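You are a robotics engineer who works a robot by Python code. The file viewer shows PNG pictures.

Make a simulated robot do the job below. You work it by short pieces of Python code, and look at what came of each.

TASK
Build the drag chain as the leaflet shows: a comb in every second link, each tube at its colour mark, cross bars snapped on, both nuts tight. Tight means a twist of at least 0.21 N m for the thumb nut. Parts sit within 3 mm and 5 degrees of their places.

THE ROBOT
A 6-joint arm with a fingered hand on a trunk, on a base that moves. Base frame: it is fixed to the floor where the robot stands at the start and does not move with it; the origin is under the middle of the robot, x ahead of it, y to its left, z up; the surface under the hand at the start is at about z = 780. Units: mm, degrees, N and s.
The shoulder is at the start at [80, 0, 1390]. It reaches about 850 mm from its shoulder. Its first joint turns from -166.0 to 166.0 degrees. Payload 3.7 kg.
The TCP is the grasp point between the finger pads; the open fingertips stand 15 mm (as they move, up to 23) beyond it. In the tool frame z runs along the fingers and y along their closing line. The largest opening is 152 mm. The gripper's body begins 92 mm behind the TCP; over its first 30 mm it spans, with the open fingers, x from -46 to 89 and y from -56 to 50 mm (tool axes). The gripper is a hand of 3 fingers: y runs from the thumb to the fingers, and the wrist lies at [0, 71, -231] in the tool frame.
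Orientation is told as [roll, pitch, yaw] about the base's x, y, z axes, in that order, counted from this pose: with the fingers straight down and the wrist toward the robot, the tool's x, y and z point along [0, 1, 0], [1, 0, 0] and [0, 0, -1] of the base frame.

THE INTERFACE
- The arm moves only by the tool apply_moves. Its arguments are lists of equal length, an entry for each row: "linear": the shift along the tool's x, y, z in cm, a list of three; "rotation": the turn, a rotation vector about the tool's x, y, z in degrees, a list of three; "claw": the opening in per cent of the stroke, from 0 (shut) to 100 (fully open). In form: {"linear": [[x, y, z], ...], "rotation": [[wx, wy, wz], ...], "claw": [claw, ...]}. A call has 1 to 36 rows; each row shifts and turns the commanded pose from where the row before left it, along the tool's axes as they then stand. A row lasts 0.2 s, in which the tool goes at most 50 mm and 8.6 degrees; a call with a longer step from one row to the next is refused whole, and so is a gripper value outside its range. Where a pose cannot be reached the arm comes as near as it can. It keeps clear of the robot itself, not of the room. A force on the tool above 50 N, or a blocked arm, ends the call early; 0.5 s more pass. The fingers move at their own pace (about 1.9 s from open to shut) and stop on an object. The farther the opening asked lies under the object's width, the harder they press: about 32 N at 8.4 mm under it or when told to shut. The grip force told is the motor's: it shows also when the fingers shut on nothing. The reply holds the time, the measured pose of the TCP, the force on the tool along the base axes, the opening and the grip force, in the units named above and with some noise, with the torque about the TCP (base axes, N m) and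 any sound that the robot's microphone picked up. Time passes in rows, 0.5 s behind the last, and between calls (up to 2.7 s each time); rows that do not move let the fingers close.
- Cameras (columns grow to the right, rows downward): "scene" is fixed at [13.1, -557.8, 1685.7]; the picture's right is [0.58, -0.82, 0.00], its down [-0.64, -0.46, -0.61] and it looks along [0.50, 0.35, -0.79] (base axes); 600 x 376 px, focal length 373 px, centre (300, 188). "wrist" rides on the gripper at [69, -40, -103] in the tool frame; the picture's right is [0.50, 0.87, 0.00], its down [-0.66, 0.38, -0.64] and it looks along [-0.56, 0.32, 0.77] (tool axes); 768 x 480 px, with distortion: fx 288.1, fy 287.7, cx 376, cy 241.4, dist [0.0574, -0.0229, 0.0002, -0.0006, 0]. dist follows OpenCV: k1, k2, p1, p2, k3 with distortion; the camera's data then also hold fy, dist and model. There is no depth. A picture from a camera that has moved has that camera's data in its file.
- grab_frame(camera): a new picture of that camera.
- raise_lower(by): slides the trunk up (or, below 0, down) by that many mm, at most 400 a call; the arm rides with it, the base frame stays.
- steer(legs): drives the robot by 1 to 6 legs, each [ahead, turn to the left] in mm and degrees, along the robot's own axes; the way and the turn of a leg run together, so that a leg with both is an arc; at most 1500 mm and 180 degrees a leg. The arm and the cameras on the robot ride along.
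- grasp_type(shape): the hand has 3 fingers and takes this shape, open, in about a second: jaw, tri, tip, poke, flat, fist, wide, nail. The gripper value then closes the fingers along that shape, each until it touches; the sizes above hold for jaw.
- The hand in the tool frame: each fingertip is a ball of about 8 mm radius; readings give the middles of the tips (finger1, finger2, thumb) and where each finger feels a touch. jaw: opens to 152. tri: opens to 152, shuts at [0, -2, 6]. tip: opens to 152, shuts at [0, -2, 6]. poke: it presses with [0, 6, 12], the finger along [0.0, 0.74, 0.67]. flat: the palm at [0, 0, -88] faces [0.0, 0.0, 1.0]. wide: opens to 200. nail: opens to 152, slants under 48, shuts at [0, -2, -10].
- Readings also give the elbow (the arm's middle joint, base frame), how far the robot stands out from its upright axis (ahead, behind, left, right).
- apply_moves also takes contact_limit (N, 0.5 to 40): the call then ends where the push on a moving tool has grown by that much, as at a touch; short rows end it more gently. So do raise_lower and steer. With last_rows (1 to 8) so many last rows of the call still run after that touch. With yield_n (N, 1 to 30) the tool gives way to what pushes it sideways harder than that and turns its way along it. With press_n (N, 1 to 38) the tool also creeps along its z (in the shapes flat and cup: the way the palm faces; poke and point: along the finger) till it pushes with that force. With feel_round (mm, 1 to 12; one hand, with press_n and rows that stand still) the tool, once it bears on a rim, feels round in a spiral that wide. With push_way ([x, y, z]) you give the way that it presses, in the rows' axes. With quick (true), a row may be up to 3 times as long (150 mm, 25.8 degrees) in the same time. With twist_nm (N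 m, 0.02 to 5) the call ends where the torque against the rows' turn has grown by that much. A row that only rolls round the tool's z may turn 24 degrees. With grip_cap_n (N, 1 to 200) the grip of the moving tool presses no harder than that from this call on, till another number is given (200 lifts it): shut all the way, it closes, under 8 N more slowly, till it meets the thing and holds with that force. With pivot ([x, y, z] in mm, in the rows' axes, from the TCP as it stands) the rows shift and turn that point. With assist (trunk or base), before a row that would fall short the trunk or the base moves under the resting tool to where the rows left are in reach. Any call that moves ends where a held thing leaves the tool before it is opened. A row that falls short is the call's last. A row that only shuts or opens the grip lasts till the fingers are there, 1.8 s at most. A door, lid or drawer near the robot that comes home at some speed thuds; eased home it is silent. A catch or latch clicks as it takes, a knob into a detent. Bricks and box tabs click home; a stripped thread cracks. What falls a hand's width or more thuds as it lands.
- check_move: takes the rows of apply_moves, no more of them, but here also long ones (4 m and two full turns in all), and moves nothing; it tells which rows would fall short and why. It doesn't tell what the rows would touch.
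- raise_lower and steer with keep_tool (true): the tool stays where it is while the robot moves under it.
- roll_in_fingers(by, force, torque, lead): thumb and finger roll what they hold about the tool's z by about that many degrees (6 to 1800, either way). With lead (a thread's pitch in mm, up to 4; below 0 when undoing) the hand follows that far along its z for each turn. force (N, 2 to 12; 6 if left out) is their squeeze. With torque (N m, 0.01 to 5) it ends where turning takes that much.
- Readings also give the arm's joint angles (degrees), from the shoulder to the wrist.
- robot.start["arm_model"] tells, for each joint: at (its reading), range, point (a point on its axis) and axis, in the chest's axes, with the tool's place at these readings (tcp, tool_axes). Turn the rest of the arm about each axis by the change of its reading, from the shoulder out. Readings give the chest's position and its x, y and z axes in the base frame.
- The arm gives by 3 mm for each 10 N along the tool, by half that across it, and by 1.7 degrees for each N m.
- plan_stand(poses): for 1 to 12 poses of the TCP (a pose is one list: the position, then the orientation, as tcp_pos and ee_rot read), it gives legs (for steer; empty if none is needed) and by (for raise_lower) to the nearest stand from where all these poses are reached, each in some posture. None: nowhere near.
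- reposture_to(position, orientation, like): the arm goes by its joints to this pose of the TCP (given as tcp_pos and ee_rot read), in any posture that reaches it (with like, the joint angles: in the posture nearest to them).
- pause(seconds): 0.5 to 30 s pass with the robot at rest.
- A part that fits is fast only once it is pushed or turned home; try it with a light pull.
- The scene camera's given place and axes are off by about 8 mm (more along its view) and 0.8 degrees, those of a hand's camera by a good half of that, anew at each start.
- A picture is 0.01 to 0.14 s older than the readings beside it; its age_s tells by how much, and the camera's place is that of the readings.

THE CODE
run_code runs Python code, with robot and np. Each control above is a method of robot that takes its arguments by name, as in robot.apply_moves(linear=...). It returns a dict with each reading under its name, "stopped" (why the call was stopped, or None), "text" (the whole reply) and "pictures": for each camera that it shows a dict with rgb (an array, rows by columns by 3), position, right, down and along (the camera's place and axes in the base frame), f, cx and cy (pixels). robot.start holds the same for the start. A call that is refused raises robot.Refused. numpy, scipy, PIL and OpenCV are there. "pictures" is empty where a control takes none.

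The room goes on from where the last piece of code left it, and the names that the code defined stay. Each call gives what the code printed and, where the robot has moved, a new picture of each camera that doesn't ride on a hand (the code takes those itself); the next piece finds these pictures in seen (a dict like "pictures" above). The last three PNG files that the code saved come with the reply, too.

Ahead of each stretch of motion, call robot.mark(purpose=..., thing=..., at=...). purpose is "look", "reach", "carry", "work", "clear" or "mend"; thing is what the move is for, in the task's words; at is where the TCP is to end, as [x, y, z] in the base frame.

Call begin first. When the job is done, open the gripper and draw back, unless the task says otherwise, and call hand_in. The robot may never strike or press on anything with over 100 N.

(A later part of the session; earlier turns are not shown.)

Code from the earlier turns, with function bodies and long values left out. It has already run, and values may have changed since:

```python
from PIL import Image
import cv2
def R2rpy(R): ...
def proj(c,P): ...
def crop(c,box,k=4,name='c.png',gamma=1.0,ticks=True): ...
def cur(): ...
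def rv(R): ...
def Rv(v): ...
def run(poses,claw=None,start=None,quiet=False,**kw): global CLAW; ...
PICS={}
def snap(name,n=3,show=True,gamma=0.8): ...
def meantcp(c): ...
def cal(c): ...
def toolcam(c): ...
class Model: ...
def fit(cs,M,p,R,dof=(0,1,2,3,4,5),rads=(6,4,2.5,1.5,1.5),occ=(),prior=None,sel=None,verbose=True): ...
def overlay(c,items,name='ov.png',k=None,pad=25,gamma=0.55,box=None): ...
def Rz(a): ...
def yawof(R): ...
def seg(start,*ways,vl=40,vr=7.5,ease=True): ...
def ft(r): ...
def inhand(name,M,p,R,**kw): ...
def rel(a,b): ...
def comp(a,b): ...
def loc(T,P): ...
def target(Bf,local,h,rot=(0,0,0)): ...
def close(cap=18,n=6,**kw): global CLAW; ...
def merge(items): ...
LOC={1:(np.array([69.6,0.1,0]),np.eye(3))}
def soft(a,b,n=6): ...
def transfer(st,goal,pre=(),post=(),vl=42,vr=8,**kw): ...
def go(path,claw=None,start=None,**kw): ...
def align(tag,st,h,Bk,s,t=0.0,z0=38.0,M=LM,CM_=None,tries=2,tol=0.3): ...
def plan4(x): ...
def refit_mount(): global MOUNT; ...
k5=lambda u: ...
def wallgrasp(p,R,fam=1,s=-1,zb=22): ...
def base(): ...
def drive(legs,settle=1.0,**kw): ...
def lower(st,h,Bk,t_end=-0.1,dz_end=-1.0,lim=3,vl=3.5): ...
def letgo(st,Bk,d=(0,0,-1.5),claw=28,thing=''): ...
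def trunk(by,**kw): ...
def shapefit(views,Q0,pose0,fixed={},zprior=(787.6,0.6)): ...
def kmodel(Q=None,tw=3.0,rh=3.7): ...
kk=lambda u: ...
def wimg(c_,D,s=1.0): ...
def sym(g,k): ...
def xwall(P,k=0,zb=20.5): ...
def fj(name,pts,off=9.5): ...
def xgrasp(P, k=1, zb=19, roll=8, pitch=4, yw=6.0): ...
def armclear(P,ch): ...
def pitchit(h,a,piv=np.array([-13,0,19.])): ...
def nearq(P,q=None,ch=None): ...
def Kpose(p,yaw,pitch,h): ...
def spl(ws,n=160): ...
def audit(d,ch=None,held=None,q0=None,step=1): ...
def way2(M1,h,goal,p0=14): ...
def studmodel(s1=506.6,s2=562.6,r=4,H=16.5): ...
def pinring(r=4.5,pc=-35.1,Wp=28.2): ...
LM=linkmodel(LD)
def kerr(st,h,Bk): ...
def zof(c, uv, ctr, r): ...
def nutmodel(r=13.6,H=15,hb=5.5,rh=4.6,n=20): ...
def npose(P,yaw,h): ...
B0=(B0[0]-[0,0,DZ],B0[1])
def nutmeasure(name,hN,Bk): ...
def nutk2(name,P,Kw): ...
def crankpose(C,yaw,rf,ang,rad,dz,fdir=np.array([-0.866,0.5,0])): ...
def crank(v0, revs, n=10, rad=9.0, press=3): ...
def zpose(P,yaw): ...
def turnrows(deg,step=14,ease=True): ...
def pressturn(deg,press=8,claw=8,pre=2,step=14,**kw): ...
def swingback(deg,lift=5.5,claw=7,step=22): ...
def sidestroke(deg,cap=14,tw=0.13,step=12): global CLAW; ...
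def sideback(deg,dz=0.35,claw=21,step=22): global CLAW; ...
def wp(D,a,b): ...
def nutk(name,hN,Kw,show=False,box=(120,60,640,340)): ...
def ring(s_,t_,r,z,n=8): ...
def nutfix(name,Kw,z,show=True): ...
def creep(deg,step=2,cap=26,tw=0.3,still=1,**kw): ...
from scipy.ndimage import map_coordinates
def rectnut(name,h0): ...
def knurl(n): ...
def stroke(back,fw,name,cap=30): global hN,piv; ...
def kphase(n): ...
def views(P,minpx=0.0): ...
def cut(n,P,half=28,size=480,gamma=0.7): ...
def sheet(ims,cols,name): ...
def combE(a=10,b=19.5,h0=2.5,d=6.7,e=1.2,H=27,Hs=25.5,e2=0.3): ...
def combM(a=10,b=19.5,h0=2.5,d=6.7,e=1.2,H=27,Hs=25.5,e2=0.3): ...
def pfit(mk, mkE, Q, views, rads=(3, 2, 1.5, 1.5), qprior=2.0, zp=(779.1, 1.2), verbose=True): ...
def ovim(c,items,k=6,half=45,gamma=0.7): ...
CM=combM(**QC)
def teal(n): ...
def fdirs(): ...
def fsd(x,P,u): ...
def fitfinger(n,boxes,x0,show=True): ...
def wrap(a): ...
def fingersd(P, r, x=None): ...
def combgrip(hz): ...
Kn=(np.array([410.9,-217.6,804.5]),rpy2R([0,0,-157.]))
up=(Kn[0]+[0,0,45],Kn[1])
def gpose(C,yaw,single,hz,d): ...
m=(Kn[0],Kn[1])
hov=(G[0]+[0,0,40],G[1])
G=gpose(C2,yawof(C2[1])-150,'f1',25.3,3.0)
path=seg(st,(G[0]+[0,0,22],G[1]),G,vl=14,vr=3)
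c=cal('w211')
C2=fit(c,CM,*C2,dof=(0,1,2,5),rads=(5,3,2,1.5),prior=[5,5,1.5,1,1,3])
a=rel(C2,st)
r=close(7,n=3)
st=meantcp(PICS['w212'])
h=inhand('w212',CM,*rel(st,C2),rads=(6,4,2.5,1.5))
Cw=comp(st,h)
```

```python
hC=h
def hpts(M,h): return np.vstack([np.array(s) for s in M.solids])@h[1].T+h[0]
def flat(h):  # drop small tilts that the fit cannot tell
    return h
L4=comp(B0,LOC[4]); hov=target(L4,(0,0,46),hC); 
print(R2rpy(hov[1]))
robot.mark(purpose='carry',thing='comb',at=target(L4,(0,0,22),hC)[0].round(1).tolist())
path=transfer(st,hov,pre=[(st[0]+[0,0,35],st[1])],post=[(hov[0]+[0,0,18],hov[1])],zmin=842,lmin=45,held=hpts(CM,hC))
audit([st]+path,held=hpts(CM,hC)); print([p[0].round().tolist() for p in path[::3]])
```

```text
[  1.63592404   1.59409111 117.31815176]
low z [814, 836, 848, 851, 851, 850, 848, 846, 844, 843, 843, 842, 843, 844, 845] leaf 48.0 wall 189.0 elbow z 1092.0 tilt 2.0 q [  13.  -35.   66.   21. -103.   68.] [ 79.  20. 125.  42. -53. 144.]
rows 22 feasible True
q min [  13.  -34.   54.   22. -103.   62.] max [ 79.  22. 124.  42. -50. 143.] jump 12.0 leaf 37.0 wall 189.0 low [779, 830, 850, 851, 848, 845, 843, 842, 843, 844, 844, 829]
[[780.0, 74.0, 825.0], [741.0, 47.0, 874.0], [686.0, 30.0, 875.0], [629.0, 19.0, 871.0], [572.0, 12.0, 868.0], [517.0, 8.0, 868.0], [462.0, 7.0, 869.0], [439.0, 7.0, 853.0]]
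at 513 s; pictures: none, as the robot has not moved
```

```python
r=go(path,0,start=st,grip_cap_n=7)
ft(r)
def nearM(k): 
    it=[(LM,*LOC[j]) for j in (k-1,k,k+1) if j in LOC]; return merge(it)
def combmeas(name,h,k,Lw,show=True,box=(220,100,560,340),extra=()):
    snap(name,5,show=False); st=meantcp(PICS[name]); c=cal(name)
    h=inhand(name,CM,*h,rads=(4,2.5,1.5,1.5),prior=[3,3,1,2,2,3],verbose=False); Cw=comp(st,h)
    nb=[(LM,*comp(Lw,rel(LOC[k],LOC[j]))) for j in (k-1,k+1) if j in LOC]
    Lw=fit(c,LM,*Lw,dof=(0,1,2,5),rads=(6,4,2.5,1.5,1.5),occ=[(CM,*Cw)]+nb+list(extra),prior=[3,3,2,1,1,1])
    a=rel(Lw,Cw); print(name,'comb in link',a[0].round(2),rv(a[1]@(Rz(180) if a[1][0,0]<0 else np.eye(3))).round(2),'| in hand',h[0].round(2))
    if show: overlay(c,[(LM,*Lw),(CM,*Cw)],'ov.png',k=4,gamma=0.6,box=box)
    return st,h,Lw
st,hC,L4=combmeas('w213',hC,4,L4)
```

```text
time_s: 518.0 | tcp_pos: [438.4, 7.8, 856.2] | ee_rot: [2.0, 1.3, 117.5] | force: [0.1, 0.0, 0.3] | ft_torque: [0.0, -0.01, 0.01] | opening: 19.5 | grasp_force: 7.3 | joint angles: [78.2, -34.1, 0.0, 121.1, 21.5, -50.5, 143.5] {'touch': [[10.6, 5.4, 6.2], [-10.2, 3.6, 6.1], [2.4, -11.7, 5.8]], "joints allow a turn about the tool's z of": [10.0, -90.0]}
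   err [-0.5  0.4  3.5] [0.09 0.46 0.17]
  tips [[14.8, 7.4, 6.2], [-14.3, 8.0, 5.5], [0.3, -18.4, 5.3]] touch [[10.6, 5.4, 6.2], [-10.2, 3.6, 6.1], [2.4, -11.7, 5.8]] grip 7.3 open 19.5
fit n [271] of [274] rms 0.26 p [435.95   6.04 782.51] rpy [  0.     0.   -96.38] sd [0.15 0.08 0.35 0.13]
w213 comb in link [-0.15 -0.06 48.65] [-0.54 -1.35 -1.28] | in hand [ 2.17  0.72 23.77]
at 518 s; pictures: scene, ov.png
```

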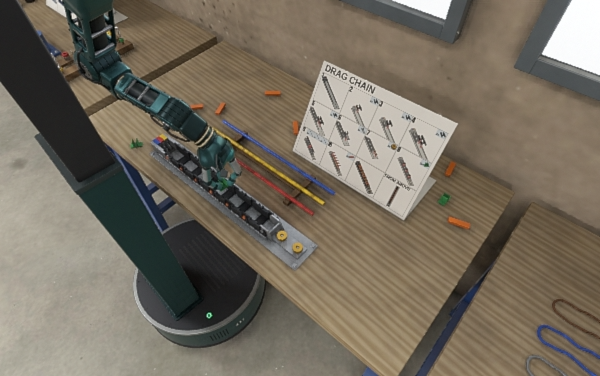

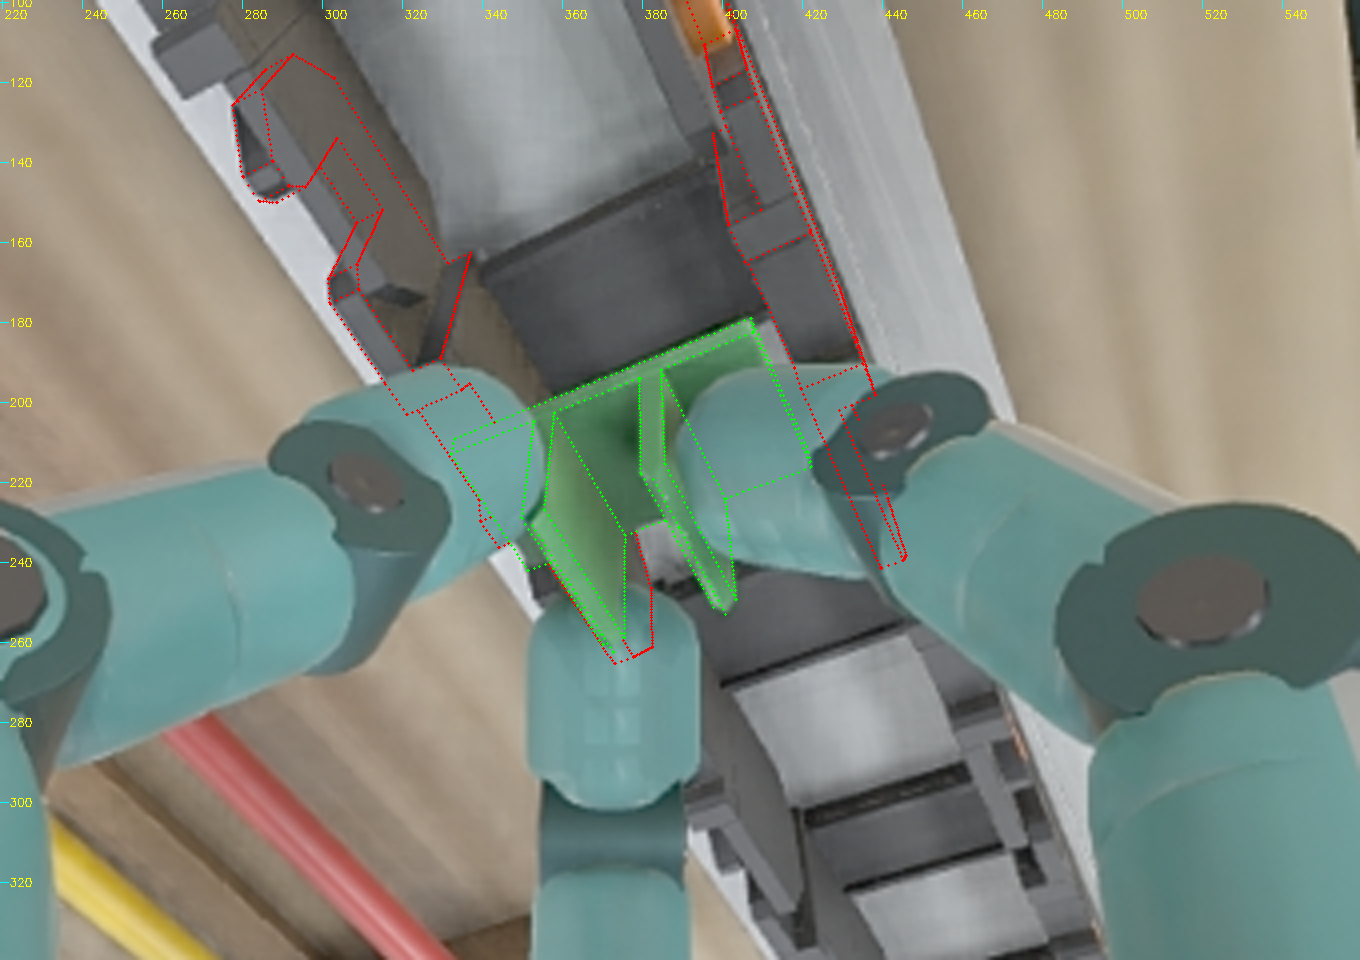

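```python
hC=inhand('w213',CM,np.array([1.7,1.1,24.7]),hC[1],rads=(3,2,1.5),prior=[3,3,0.25,2,2,3]); print(rel(L4,comp(st,hC))[0])
tg=target(L4,(0,0,38),hC); r=go(soft(st,tg,3),0,start=st)
st,hC,L4=combmeas('w214',hC,4,L4)
```

```text
fit n [144] of [146] rms 0.27 p [ 1.78  0.93 24.66] rpy [-179.96   -0.12  -54.86] sd [0.21 0.21 0.24 0.61 1.13 0.54]
[-0.5132774   0.13321099 47.74054708]
time_s: 519.1 | tcp_pos: [439.8, 7.1, 845.8] | ee_rot: [0.0, 0.1, 118.6] | force: [-1.0, 0.0, 0.0] | ft_torque: [-0.01, 0.0, -0.01] | opening: 19.0 | grasp_force: 6.6 | joint angles: [81.4, -32.1, 0.0, 118.5, 25.0, -53.6, 139.1] {'touch': [[9.9, 5.3, 5.3], [-10.1, 3.9, 6.1], [1.9, -12.4, 5.7]], "joints allow a turn about the tool's z of": [10.0, -80.0]}
   err [1.8 1.  0.6] [ 0.03 -0.1  -0.16]
fit n [268] of [271] rms 0.32 p [434.95   5.68 782.98] rpy [  0.    0.  -95.6] sd [0.16 0.09 0.35 0.13]
w214 comb in link [-0.05  1.51 38.18] [-0.16 -0.49 -0.94] | in hand [ 2.15  0.75 24.21]
at 519 s; pictures: scene, ov.png
```

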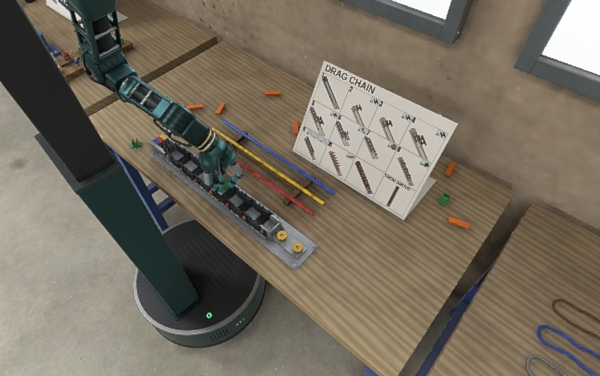

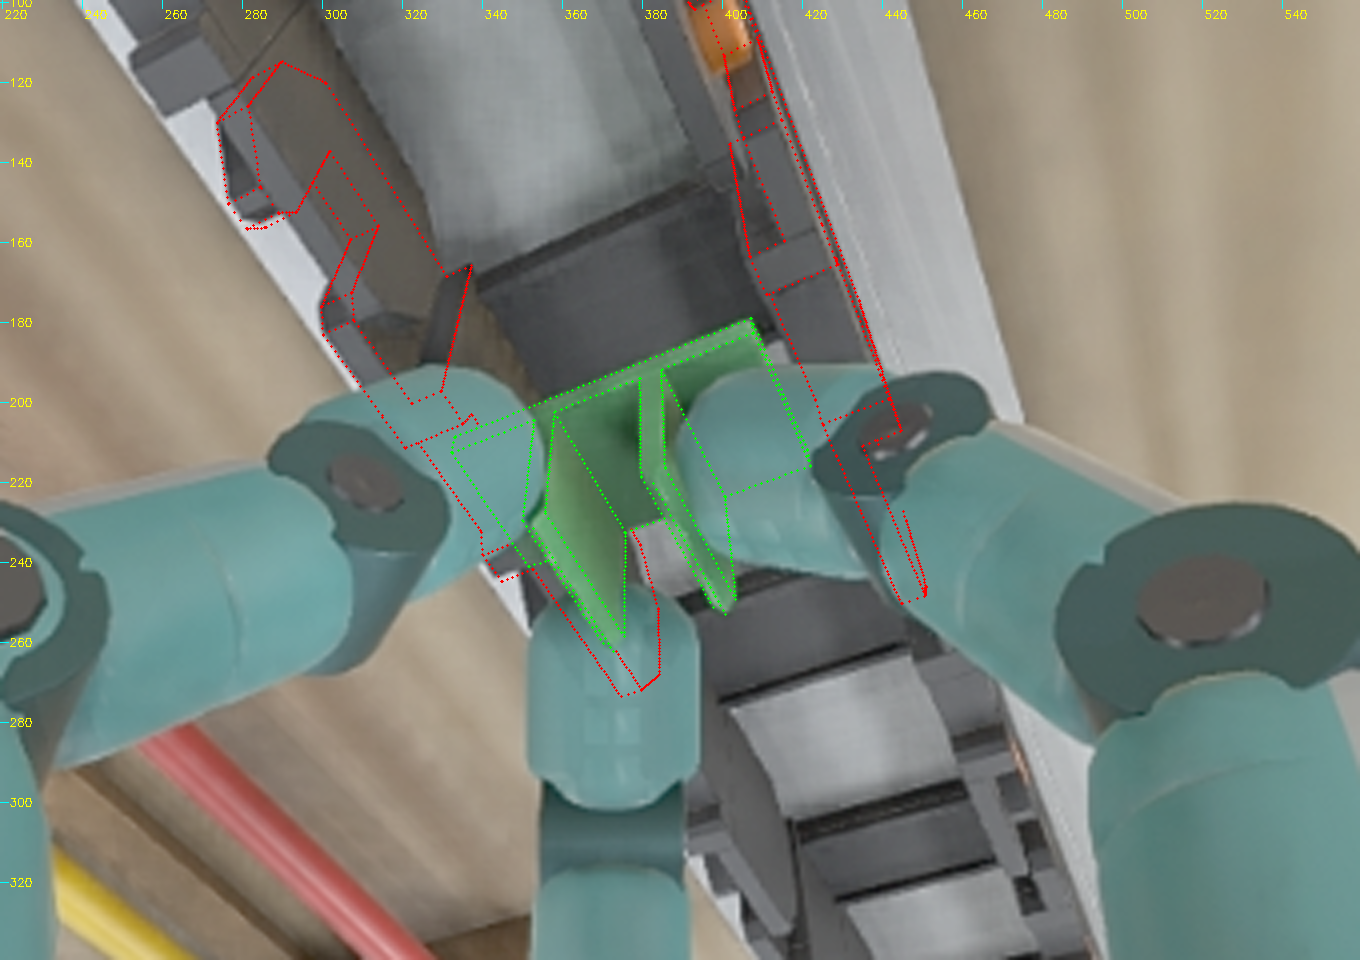

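```python
Efl=[[(s,-20,z),(s,20,z)] for sg in(-1,1) for s,z in((sg*13.4,0),(sg*13.4,4.7),(sg*10.4,4.7),(sg*10.4,3))]
LMF=Model(LM.solids,np.vstack([LM.E,np.array(Efl,float)]))
c=cal('w214'); Cw=comp(st,hC)
overlay(c,[(LMF,*L4),(CM,*Cw)],'ov.png',k=7,gamma=0.45,box=(270,110,450,250))
crop(c,(270,110,450,250),7,'a1.png',gamma=0.45)
a=(255*(c['rgb']/255.)**0.55).astype(np.uint8); Image.fromarray(a).resize((1536,960),Image.BICUBIC).save('a2.png')
```

```text
at 519 s; pictures: ov.png, a1.png, a2.png
```

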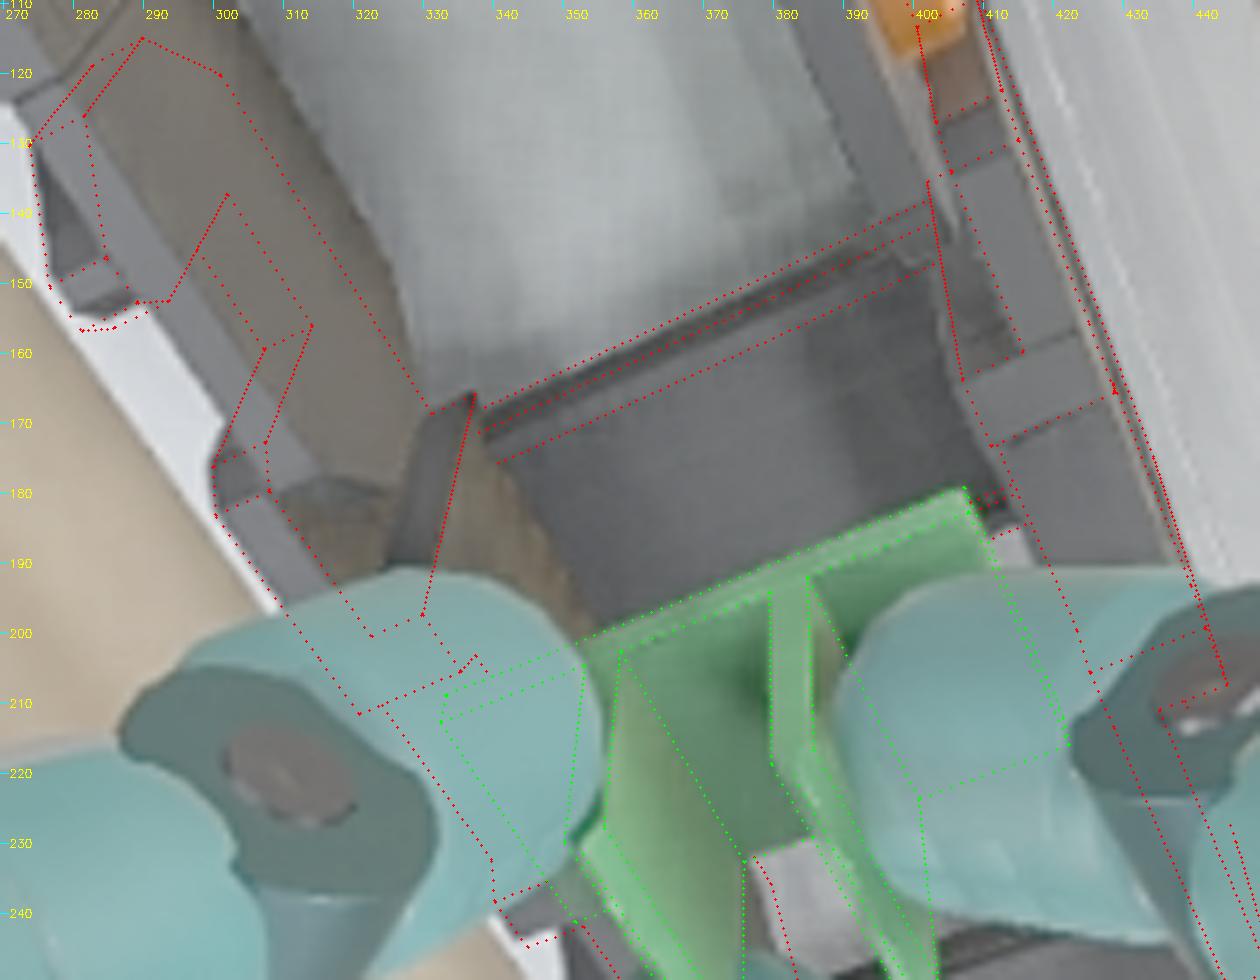

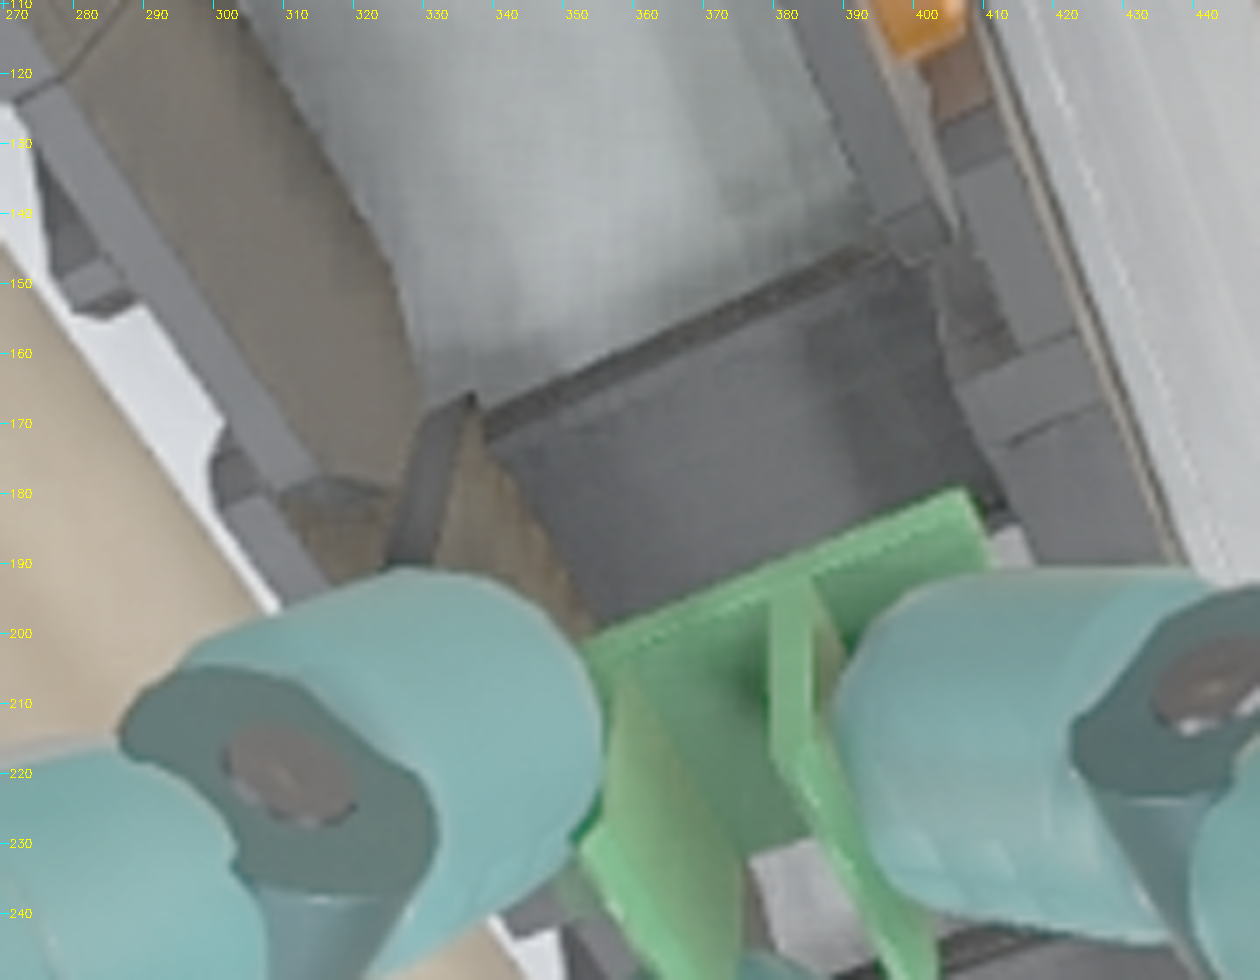

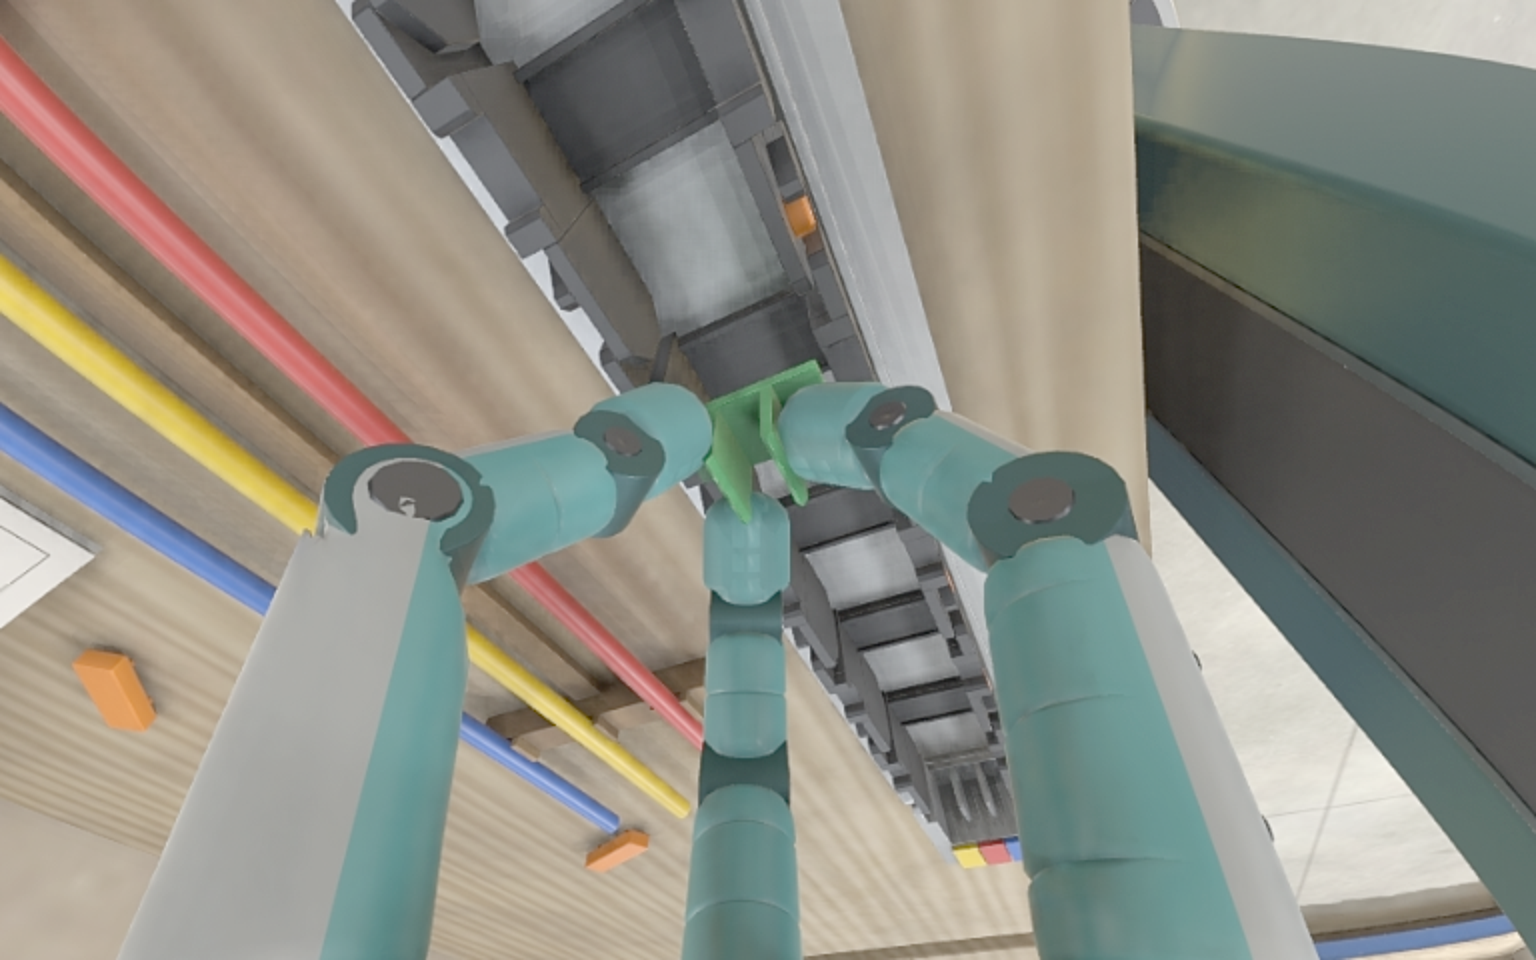

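```python
selL=lambda P:(P[:,0]<38)
def combmeas(name,h,k,Lw,show=True,box=(270,110,480,290),extra=(),hz=None):
    snap(name,5,show=False); st=meantcp(PICS[name]); c=cal(name)
    h0=h
    h=inhand(name,CM,*h,rads=(4,2.5,1.5,1.5),prior=[3,3,0.25,2,2,3],verbose=False); Cw=comp(st,h)
    nb=[(LM,*comp(Lw,rel(LOC[k],LOC[j]))) for j in (k-1,k+1) if j in LOC]
    Lw=fit(c,LMF,*Lw,dof=(0,1,2,5),rads=(5,3,2,1.5,1.5),occ=[(CM,*Cw)]+nb+list(extra),prior=[3,3,1,1,1,0.5],sel=selL)
    a=rel(Lw,Cw); print(name,'comb in link',a[0].round(2),rv(a[1]@(Rz(180) if a[1][0,0]<0 else np.eye(3))).round(2),'| in hand',h[0].round(2),'moved',(h[0]-h0[0]).round(1),rv(h0[1].T@h[1]).round(1))
    if show: overlay(c,[(LMF,*Lw),(CM,*Cw)],'ov.png',k=5,gamma=0.55,box=box)
    return st,h,Lw
hC=inhand('w214',CM,np.array([1.8,0.9,24.7]),hC[1],rads=(3,2,1.5),prior=[3,3,0.2,2,2,3]); Cw=comp(st,hC)
nb=[(LM,*comp(L4,rel(LOC[4],LOC[j]))) for j in (3,5)]
L4=fit(c,LMF,L4[0],Rz(-96.2),dof=(0,1,2,5),rads=(3,2,1.5,1.5),occ=[(CM,*Cw)]+nb,prior=[3,3,1,1,1,0.5],sel=selL); print(rel(L4,Cw)[0],rv(rel(L4,Cw)[1]))
a=target(L4,(0,0,36),hC); b=target(L4,(0,0,32.5),hC)
r=run([a,b],0,start=st,contact_limit=2.5)
st,hC,L4=combmeas('w215',hC,4,L4)
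```

```text
fit n [144] of [149] rms 0.26 p [ 1.94  0.87 24.67] rpy [179.59   0.58 -54.75] sd [0.19 0.19 0.19 0.53 1.07 0.51]
fit n [245] of [260] rms 0.31 p [434.91   5.71 784.05] rpy [  0.     0.   -95.98] sd [0.19 0.09 0.44 0.21]
[-0.24196101  1.66323023 36.65860914] [-0.34389099 -0.6537607  -0.71117413]
time_s: 520.0 | tcp_pos: [437.8, 5.9, 841.6] | ee_rot: [-0.5, 0.1, 119.6] | force: [0.7, -0.4, 0.7] | ft_torque: [-0.02, 0.0, 0.03] | opening: 19.1 | grasp_force: 7.2 | joint angles: [83.8, -31.6, 0.0, 117.4, 27.5, -54.8, 135.1] {'touch': [[10.2, 5.5, 6.2], [-9.4, 3.6, 5.5], [2.4, -12.6, 6.1]], "joints allow a turn about the tool's z of": [10.0, -80.0]}
   err [1.  0.2 0.4] [-0.38 -0.01  0.32]
fit n [199] of [230] rms 0.26 p [435.48   4.33 784.78] rpy [  0.    0.  -96.2] sd [0.2  0.08 0.42 0.21]
w215 comb in link [-1.53 -0.3  31.97] [-1.63 -0.91 -0.09] | in hand [ 2.27  0.92 24.62] moved [ 0.3  0.1 -0. ] [-1.6 -0.6 -0.6]
at 520 s; pictures: scene, ov.png
```

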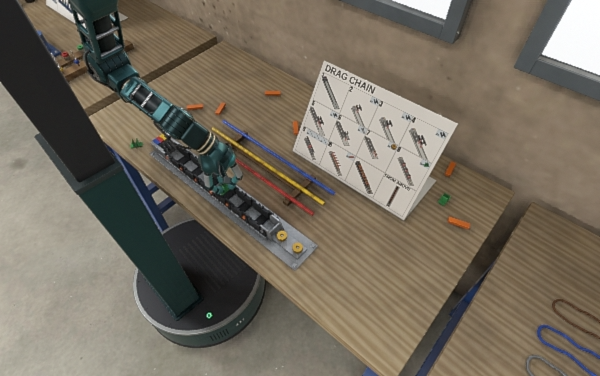

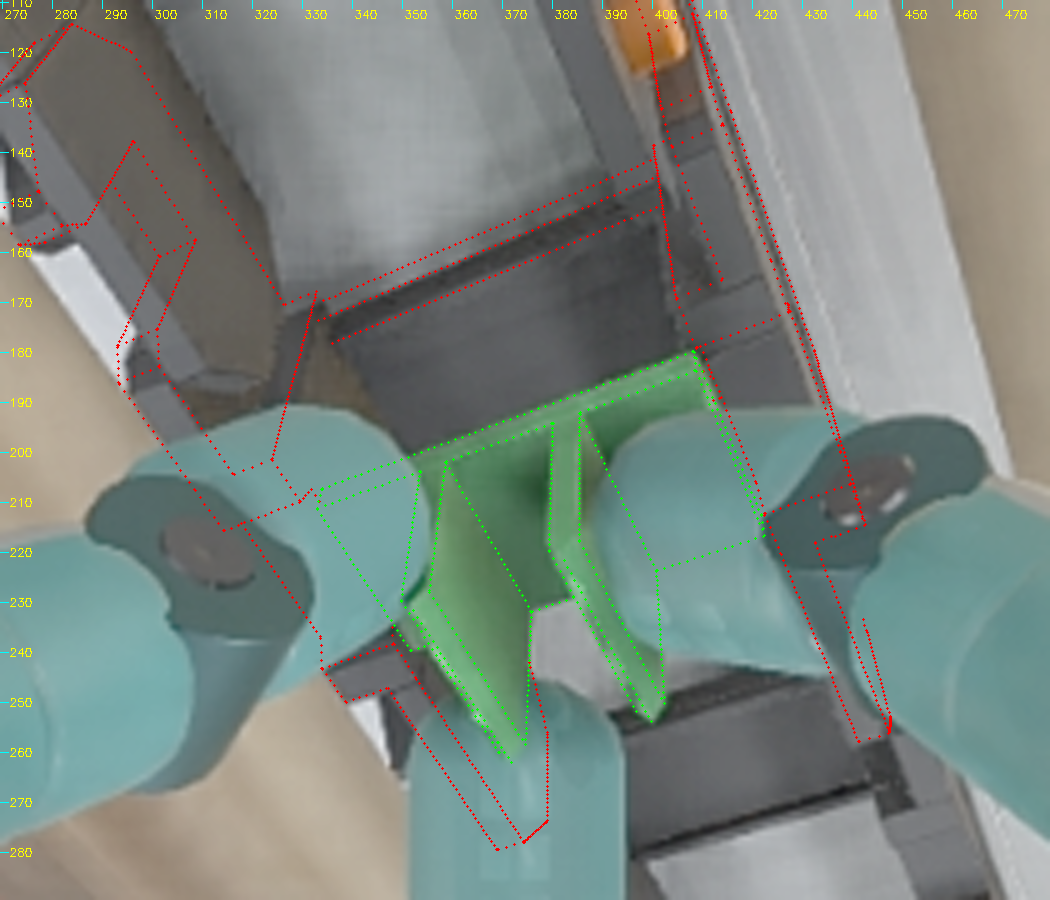

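```python
def ortho(c,F,srng,trng,z,k=10,gamma=0.5,gain=1.3):
    s=np.arange(srng[0],srng[1],1/k); t=np.arange(trng[0],trng[1],1/k); S,T=np.meshgrid(s,t); P=np.stack([S,T,np.full_like(S,z)],-1)@F[1].T+F[0]
    uv=proj(c,P); im=np.stack([map_coordinates(c['rgb'][:,:,j].astype(float),[uv[...,1],uv[...,0]],order=3) for j in range(3)],-1)
    im=np.ascontiguousarray(np.clip(255*gain*(np.clip(im,0,255)/255)**gamma,0,255).astype(np.uint8))
    for x in range(int(np.ceil(srng[0]/5))*5,int(srng[1]),5):
        q=int((x-srng[0])*k); cv2.line(im,(q,0),(q,10),(255,255,0),1)
        if x%10==0: cv2.putText(im,str(x),(q+2,22),0,0.4,(255,255,0),1)
    for y in range(int(np.ceil(trng[0]/5))*5,int(trng[1]),5):
        q=int((y-trng[0])*k); cv2.line(im,(0,q),(10,q),(255,255,0),1)
        if y%10==0: cv2.putText(im,str(y),(12,q+4),0,0.4,(255,255,0),1)
    return im
ims=[]; L4s={}
for n in ['w213','w214','w215']:
    c=cal(n); s_=meantcp(PICS[n]); Cw=comp(s_,hC); L0=(np.array([435.5,5.8,782.8]),Rz(-96.3))
    nb=[(LM,*comp(L0,rel(LOC[4],LOC[j]))) for j in (3,5)]
    Lw=fit(c,LM,*L0,dof=(0,1,2,5),rads=(4,3,2,1.5,1.5),occ=[(CM,*Cw)]+nb,prior=[3,3,0.5,1,1,0.3],sel=selL); L4s[n]=Lw
    L5=fit(c,LM,*nb[1][1:],dof=(0,1,2,5),rads=(4,3,2,1.5,1.5),occ=[(CM,*Cw),(LM,*Lw),(LM,*comp(L0,rel(LOC[4],LOC[6])))],prior=[3,3,0.5,1,1,0.3],sel=selL)
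    print(n,'comb',rel(Lw,Cw)[0].round(2),'L5',rel(Lw,L5)[0].round(2),'cam',loc(Lw,c['position']).round(0))
    ims.append(ortho(c,Lw,(-20,100),(-16,16),4.7,k=12))
Image.fromarray(np.vstack(ims)).save('a1.png')
```

```text
fit n [190] of [204] rms 0.34 p [435.     5.89 783.15] rpy [  0.     0.   -96.06] sd [0.21 0.09 0.44 0.2 ]
fit n [291] of [296] rms 0.28 p [428.83 -62.14 782.65] rpy [  0.     0.   -96.23] sd [0.09 0.08 0.23 0.12]
w213 comb [-0.49  0.66 47.16] L5 [68.3   1.05 -0.5 ] cam [[ 65. -32. 169.]]
fit n [170] of [175] rms 0.31 p [434.94   5.55 783.14] rpy [  0.    0.  -96.1] sd [0.22 0.09 0.36 0.2 ]
fit n [313] of [315] rms 0.3 p [428.69 -62.35 782.18] rpy [  0.     0.   -96.27] sd [0.08 0.06 0.21 0.12]
w214 comb [-0.26  1.32 37.62] L5 [68.18  1.   -0.96] cam [[ 71. -31. 156.]]
fit n [148] of [161] rms 0.28 p [435.78   6.32 783.04] rpy [  0.    0.  -96.3] sd [0.29 0.08 0.4  0.2 ]
fit n [252] of [311] rms 0.29 p [429.48 -62.39 782.86] rpy [  0.     0.   -96.22] sd [0.21 0.07 0.21 0.12]
w215 comb [ 0.49 -0.39 33.7 ] L5 [68.99  1.28 -0.18] cam [[ 73. -32. 152.]]
at 520 s; pictures: a1.png
```

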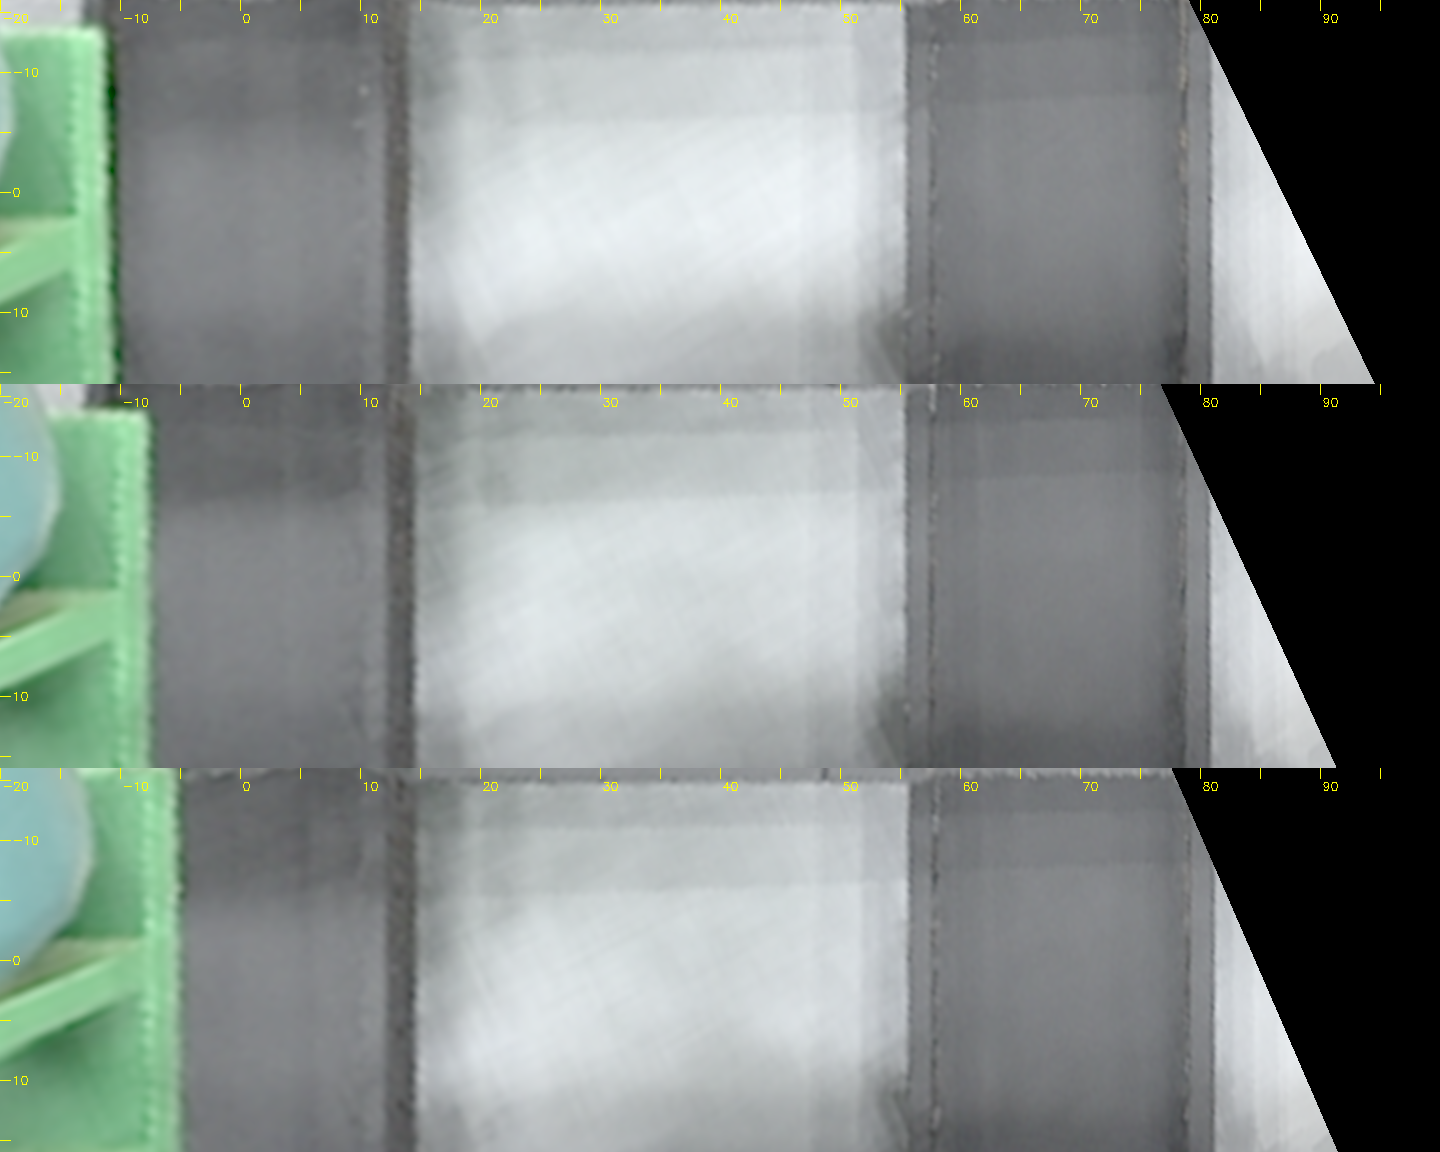

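```python
Efl=[[(s,-20,z),(s,20,z)] for sg in(-1,1) for s,z in((sg*12.7,-0.3),(sg*12.7,4.9))]
sol=[np.array(s).copy() for s in LM.solids]
for i in range(3): sol[i][:,0]=np.where(np.abs(sol[i][:,0])>13,np.sign(sol[i][:,0])*12.7,sol[i][:,0])
LMF=Model(sol,np.vstack([LM.E,np.array(Efl+Efl,float)]))
for n in ['w213','w214','w215']:
    c=cal(n); s_=meantcp(PICS[n]); Cw=comp(s_,hC); L0=comp(L4s[n],(np.array([-0.5,0,0]),np.eye(3)))
    nb=[(LM,*comp(L0,rel(LOC[4],LOC[j]))) for j in (3,5)]
    Lw=fit(c,LMF,*L0,dof=(0,1,2,5),rads=(2,1.5,1.5),occ=[(CM,*Cw)]+nb,prior=[3,3,0.5,1,1,0.3],sel=selL); print(rel(Lw,Cw)[0].round(2),rv(rel(Lw,Cw)[1]).round(1))
L4=Lw
overlay(c,[(LMF,*Lw),(CM,*Cw)],'ov.png',k=5,gamma=0.55,box=(270,110,480,290))
```

```text
fit n [289] of [303] rms 0.31 p [435.     5.92 783.68] rpy [  0.     0.   -95.91] sd [0.15 0.09 0.4  0.18]
[-0.46  0.67 46.63] [-2.9 -3.3 -2.6]
fit n [266] of [273] rms 0.29 p [434.89   5.49 783.38] rpy [  0.     0.   -96.01] sd [0.15 0.09 0.33 0.18]
[-0.32  1.36 37.38] [-2.  -1.2 -1.3]
fit n [246] of [259] rms 0.29 p [435.77   6.3  783.22] rpy [  0.     0.   -96.28] sd [0.18 0.08 0.4  0.18]
[ 0.46 -0.38 33.52] [-1.6 -0.9 -0. ]
at 520 s; pictures: ov.png
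```

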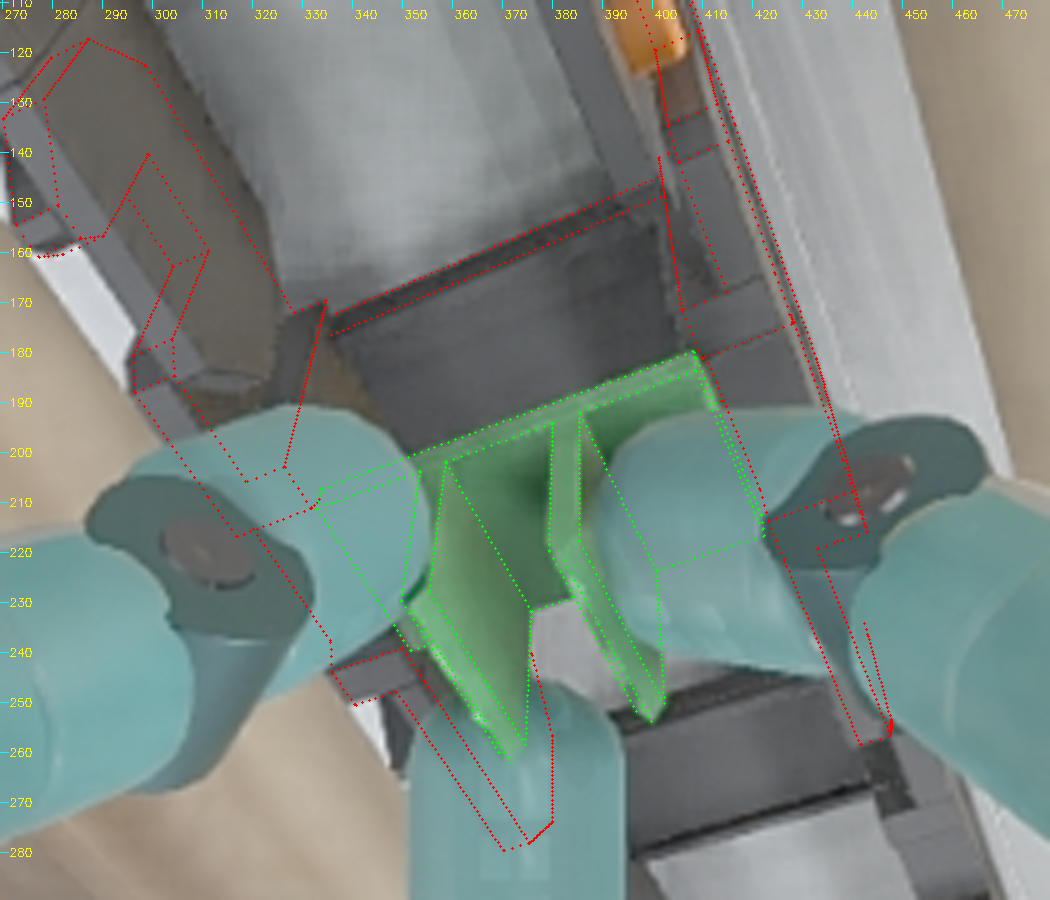

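```python
hC=(hC[0],hC[1]@Rv([0.8,0.3,0]))
cw=comp(st,hC); d=L4[1]@np.array([-0.45,0.3,0])
path=[(st[0]+d*f+[0,0,-z],st[1]) for f,z in ((0.6,3),(1,6),(1,8.3))]
r=run(path,0,start=st,contact_limit=2.0); ft(r)
st,hC,L4=combmeas('w216',hC,4,L4)
```

```text
time_s: 521.0 | tcp_pos: [437.1, 6.2, 839.5] | ee_rot: [-0.5, 0.0, 119.6] | force: [0.8, -0.9, 2.0] | ft_torque: [-0.01, 0.03, 0.0] | opening: 18.3 | grasp_force: 7.1 | joint angles: [83.4, -31.5, 0.0, 117.1, 27.3, -54.4, 135.4] {'stopped': "stopped in row 3: the force on the tool changed by as much as was asked; the commanded pose now lies on the row's line, as far along as the tool got", 'touch': [[9.8, 5.2, 5.9], [-10.1, 3.4, 5.1], [2.0, -13.1, 6.0]], "joints allow a turn about the tool's z of": [10.0, -80.0], 'stopped in row 3': "the force on the tool changed by as much as was asked; the commanded pose now lies on the row's line, as far along as the tool got"}
   err [-0.8 -0.3  6.4] [0.01 0.01 0.03]
  tips [[13.6, 8.5, 5.9], [-14.3, 8.0, 5.5], [0.3, -18.4, 5.3]] touch [[9.8, 5.2, 5.9], [-10.1, 3.4, 5.1], [2.0, -13.1, 6.0]] grip 7.1 open 18.3
fit n [237] of [240] rms 0.31 p [435.77   5.75 782.76] rpy [  0.     0.   -96.14] sd [0.18 0.11 0.41 0.2 ]
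w216 comb in link [ 0.75 -0.82 32.12] [-4.56 -1.21 -2.54] | in hand [ 2.44  1.06 24.56] moved [ 0.2  0.1 -0.1] [-3.7 -0.6 -2.4]
at 521 s; pictures: scene, ov.png
```

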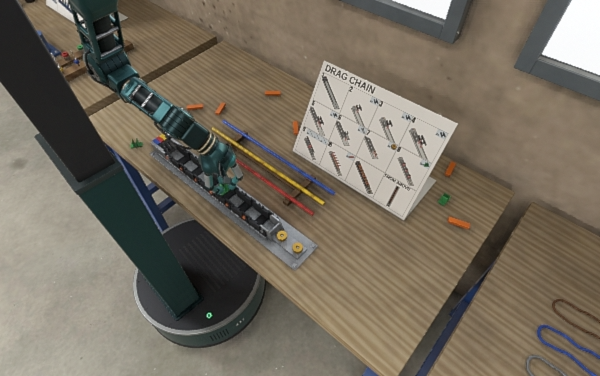

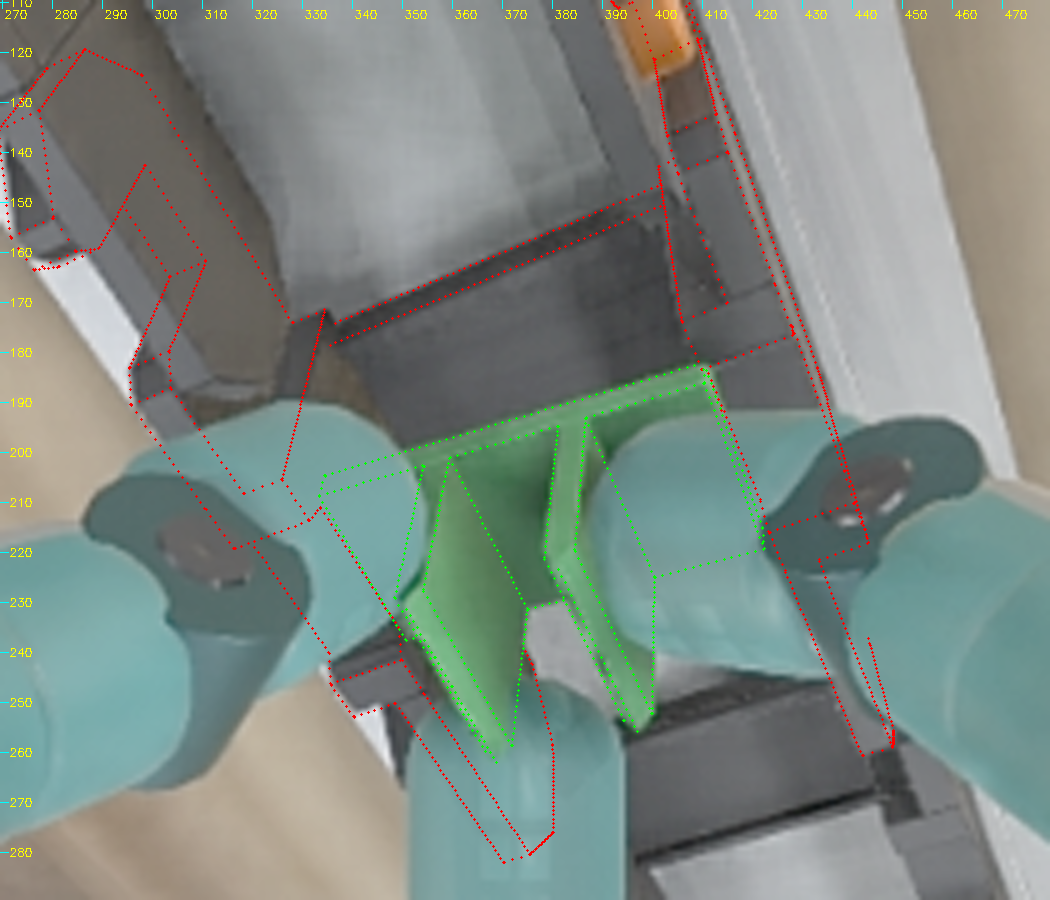

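```python
a=target(L4,(0.0,0.35,33.5),hC)
r=run(soft(st,a,2),0,start=st)
st,hC,L4=combmeas('w217',hC,4,L4)
```

```text
time_s: 521.9 | tcp_pos: [436.7, 6.3, 842.1] | ee_rot: [-5.0, 1.4, 122.0] | force: [-0.3, -0.1, -0.2] | ft_torque: [-0.04, 0.01, -0.01] | opening: 18.5 | grasp_force: 7.7 | joint angles: [93.3, -29.8, 0.0, 116.0, 36.5, -63.3, 124.5] {'touch': [[10.4, 4.9, 6.0], [-9.8, 2.6, 6.3], [1.9, -13.2, 5.7]], "joints allow a turn about the tool's z of": [20.0, -70.0]}
   err [0.1 0.6 1.1] [ 0.43  0.1  -0.03]
fit n [252] of [256] rms 0.25 p [435.93   6.46 782.74] rpy [  0.     0.   -96.01] sd [0.17 0.09 0.33 0.15]
w217 comb in link [ 0.78  0.55 33.87] [ 1.24 -0.53 -0.42] | in hand [ 2.58  0.76 24.53] moved [ 0.1 -0.3 -0. ] [ 1.4 -0.9 -0.2]
at 522 s; pictures: scene, ov.png
```

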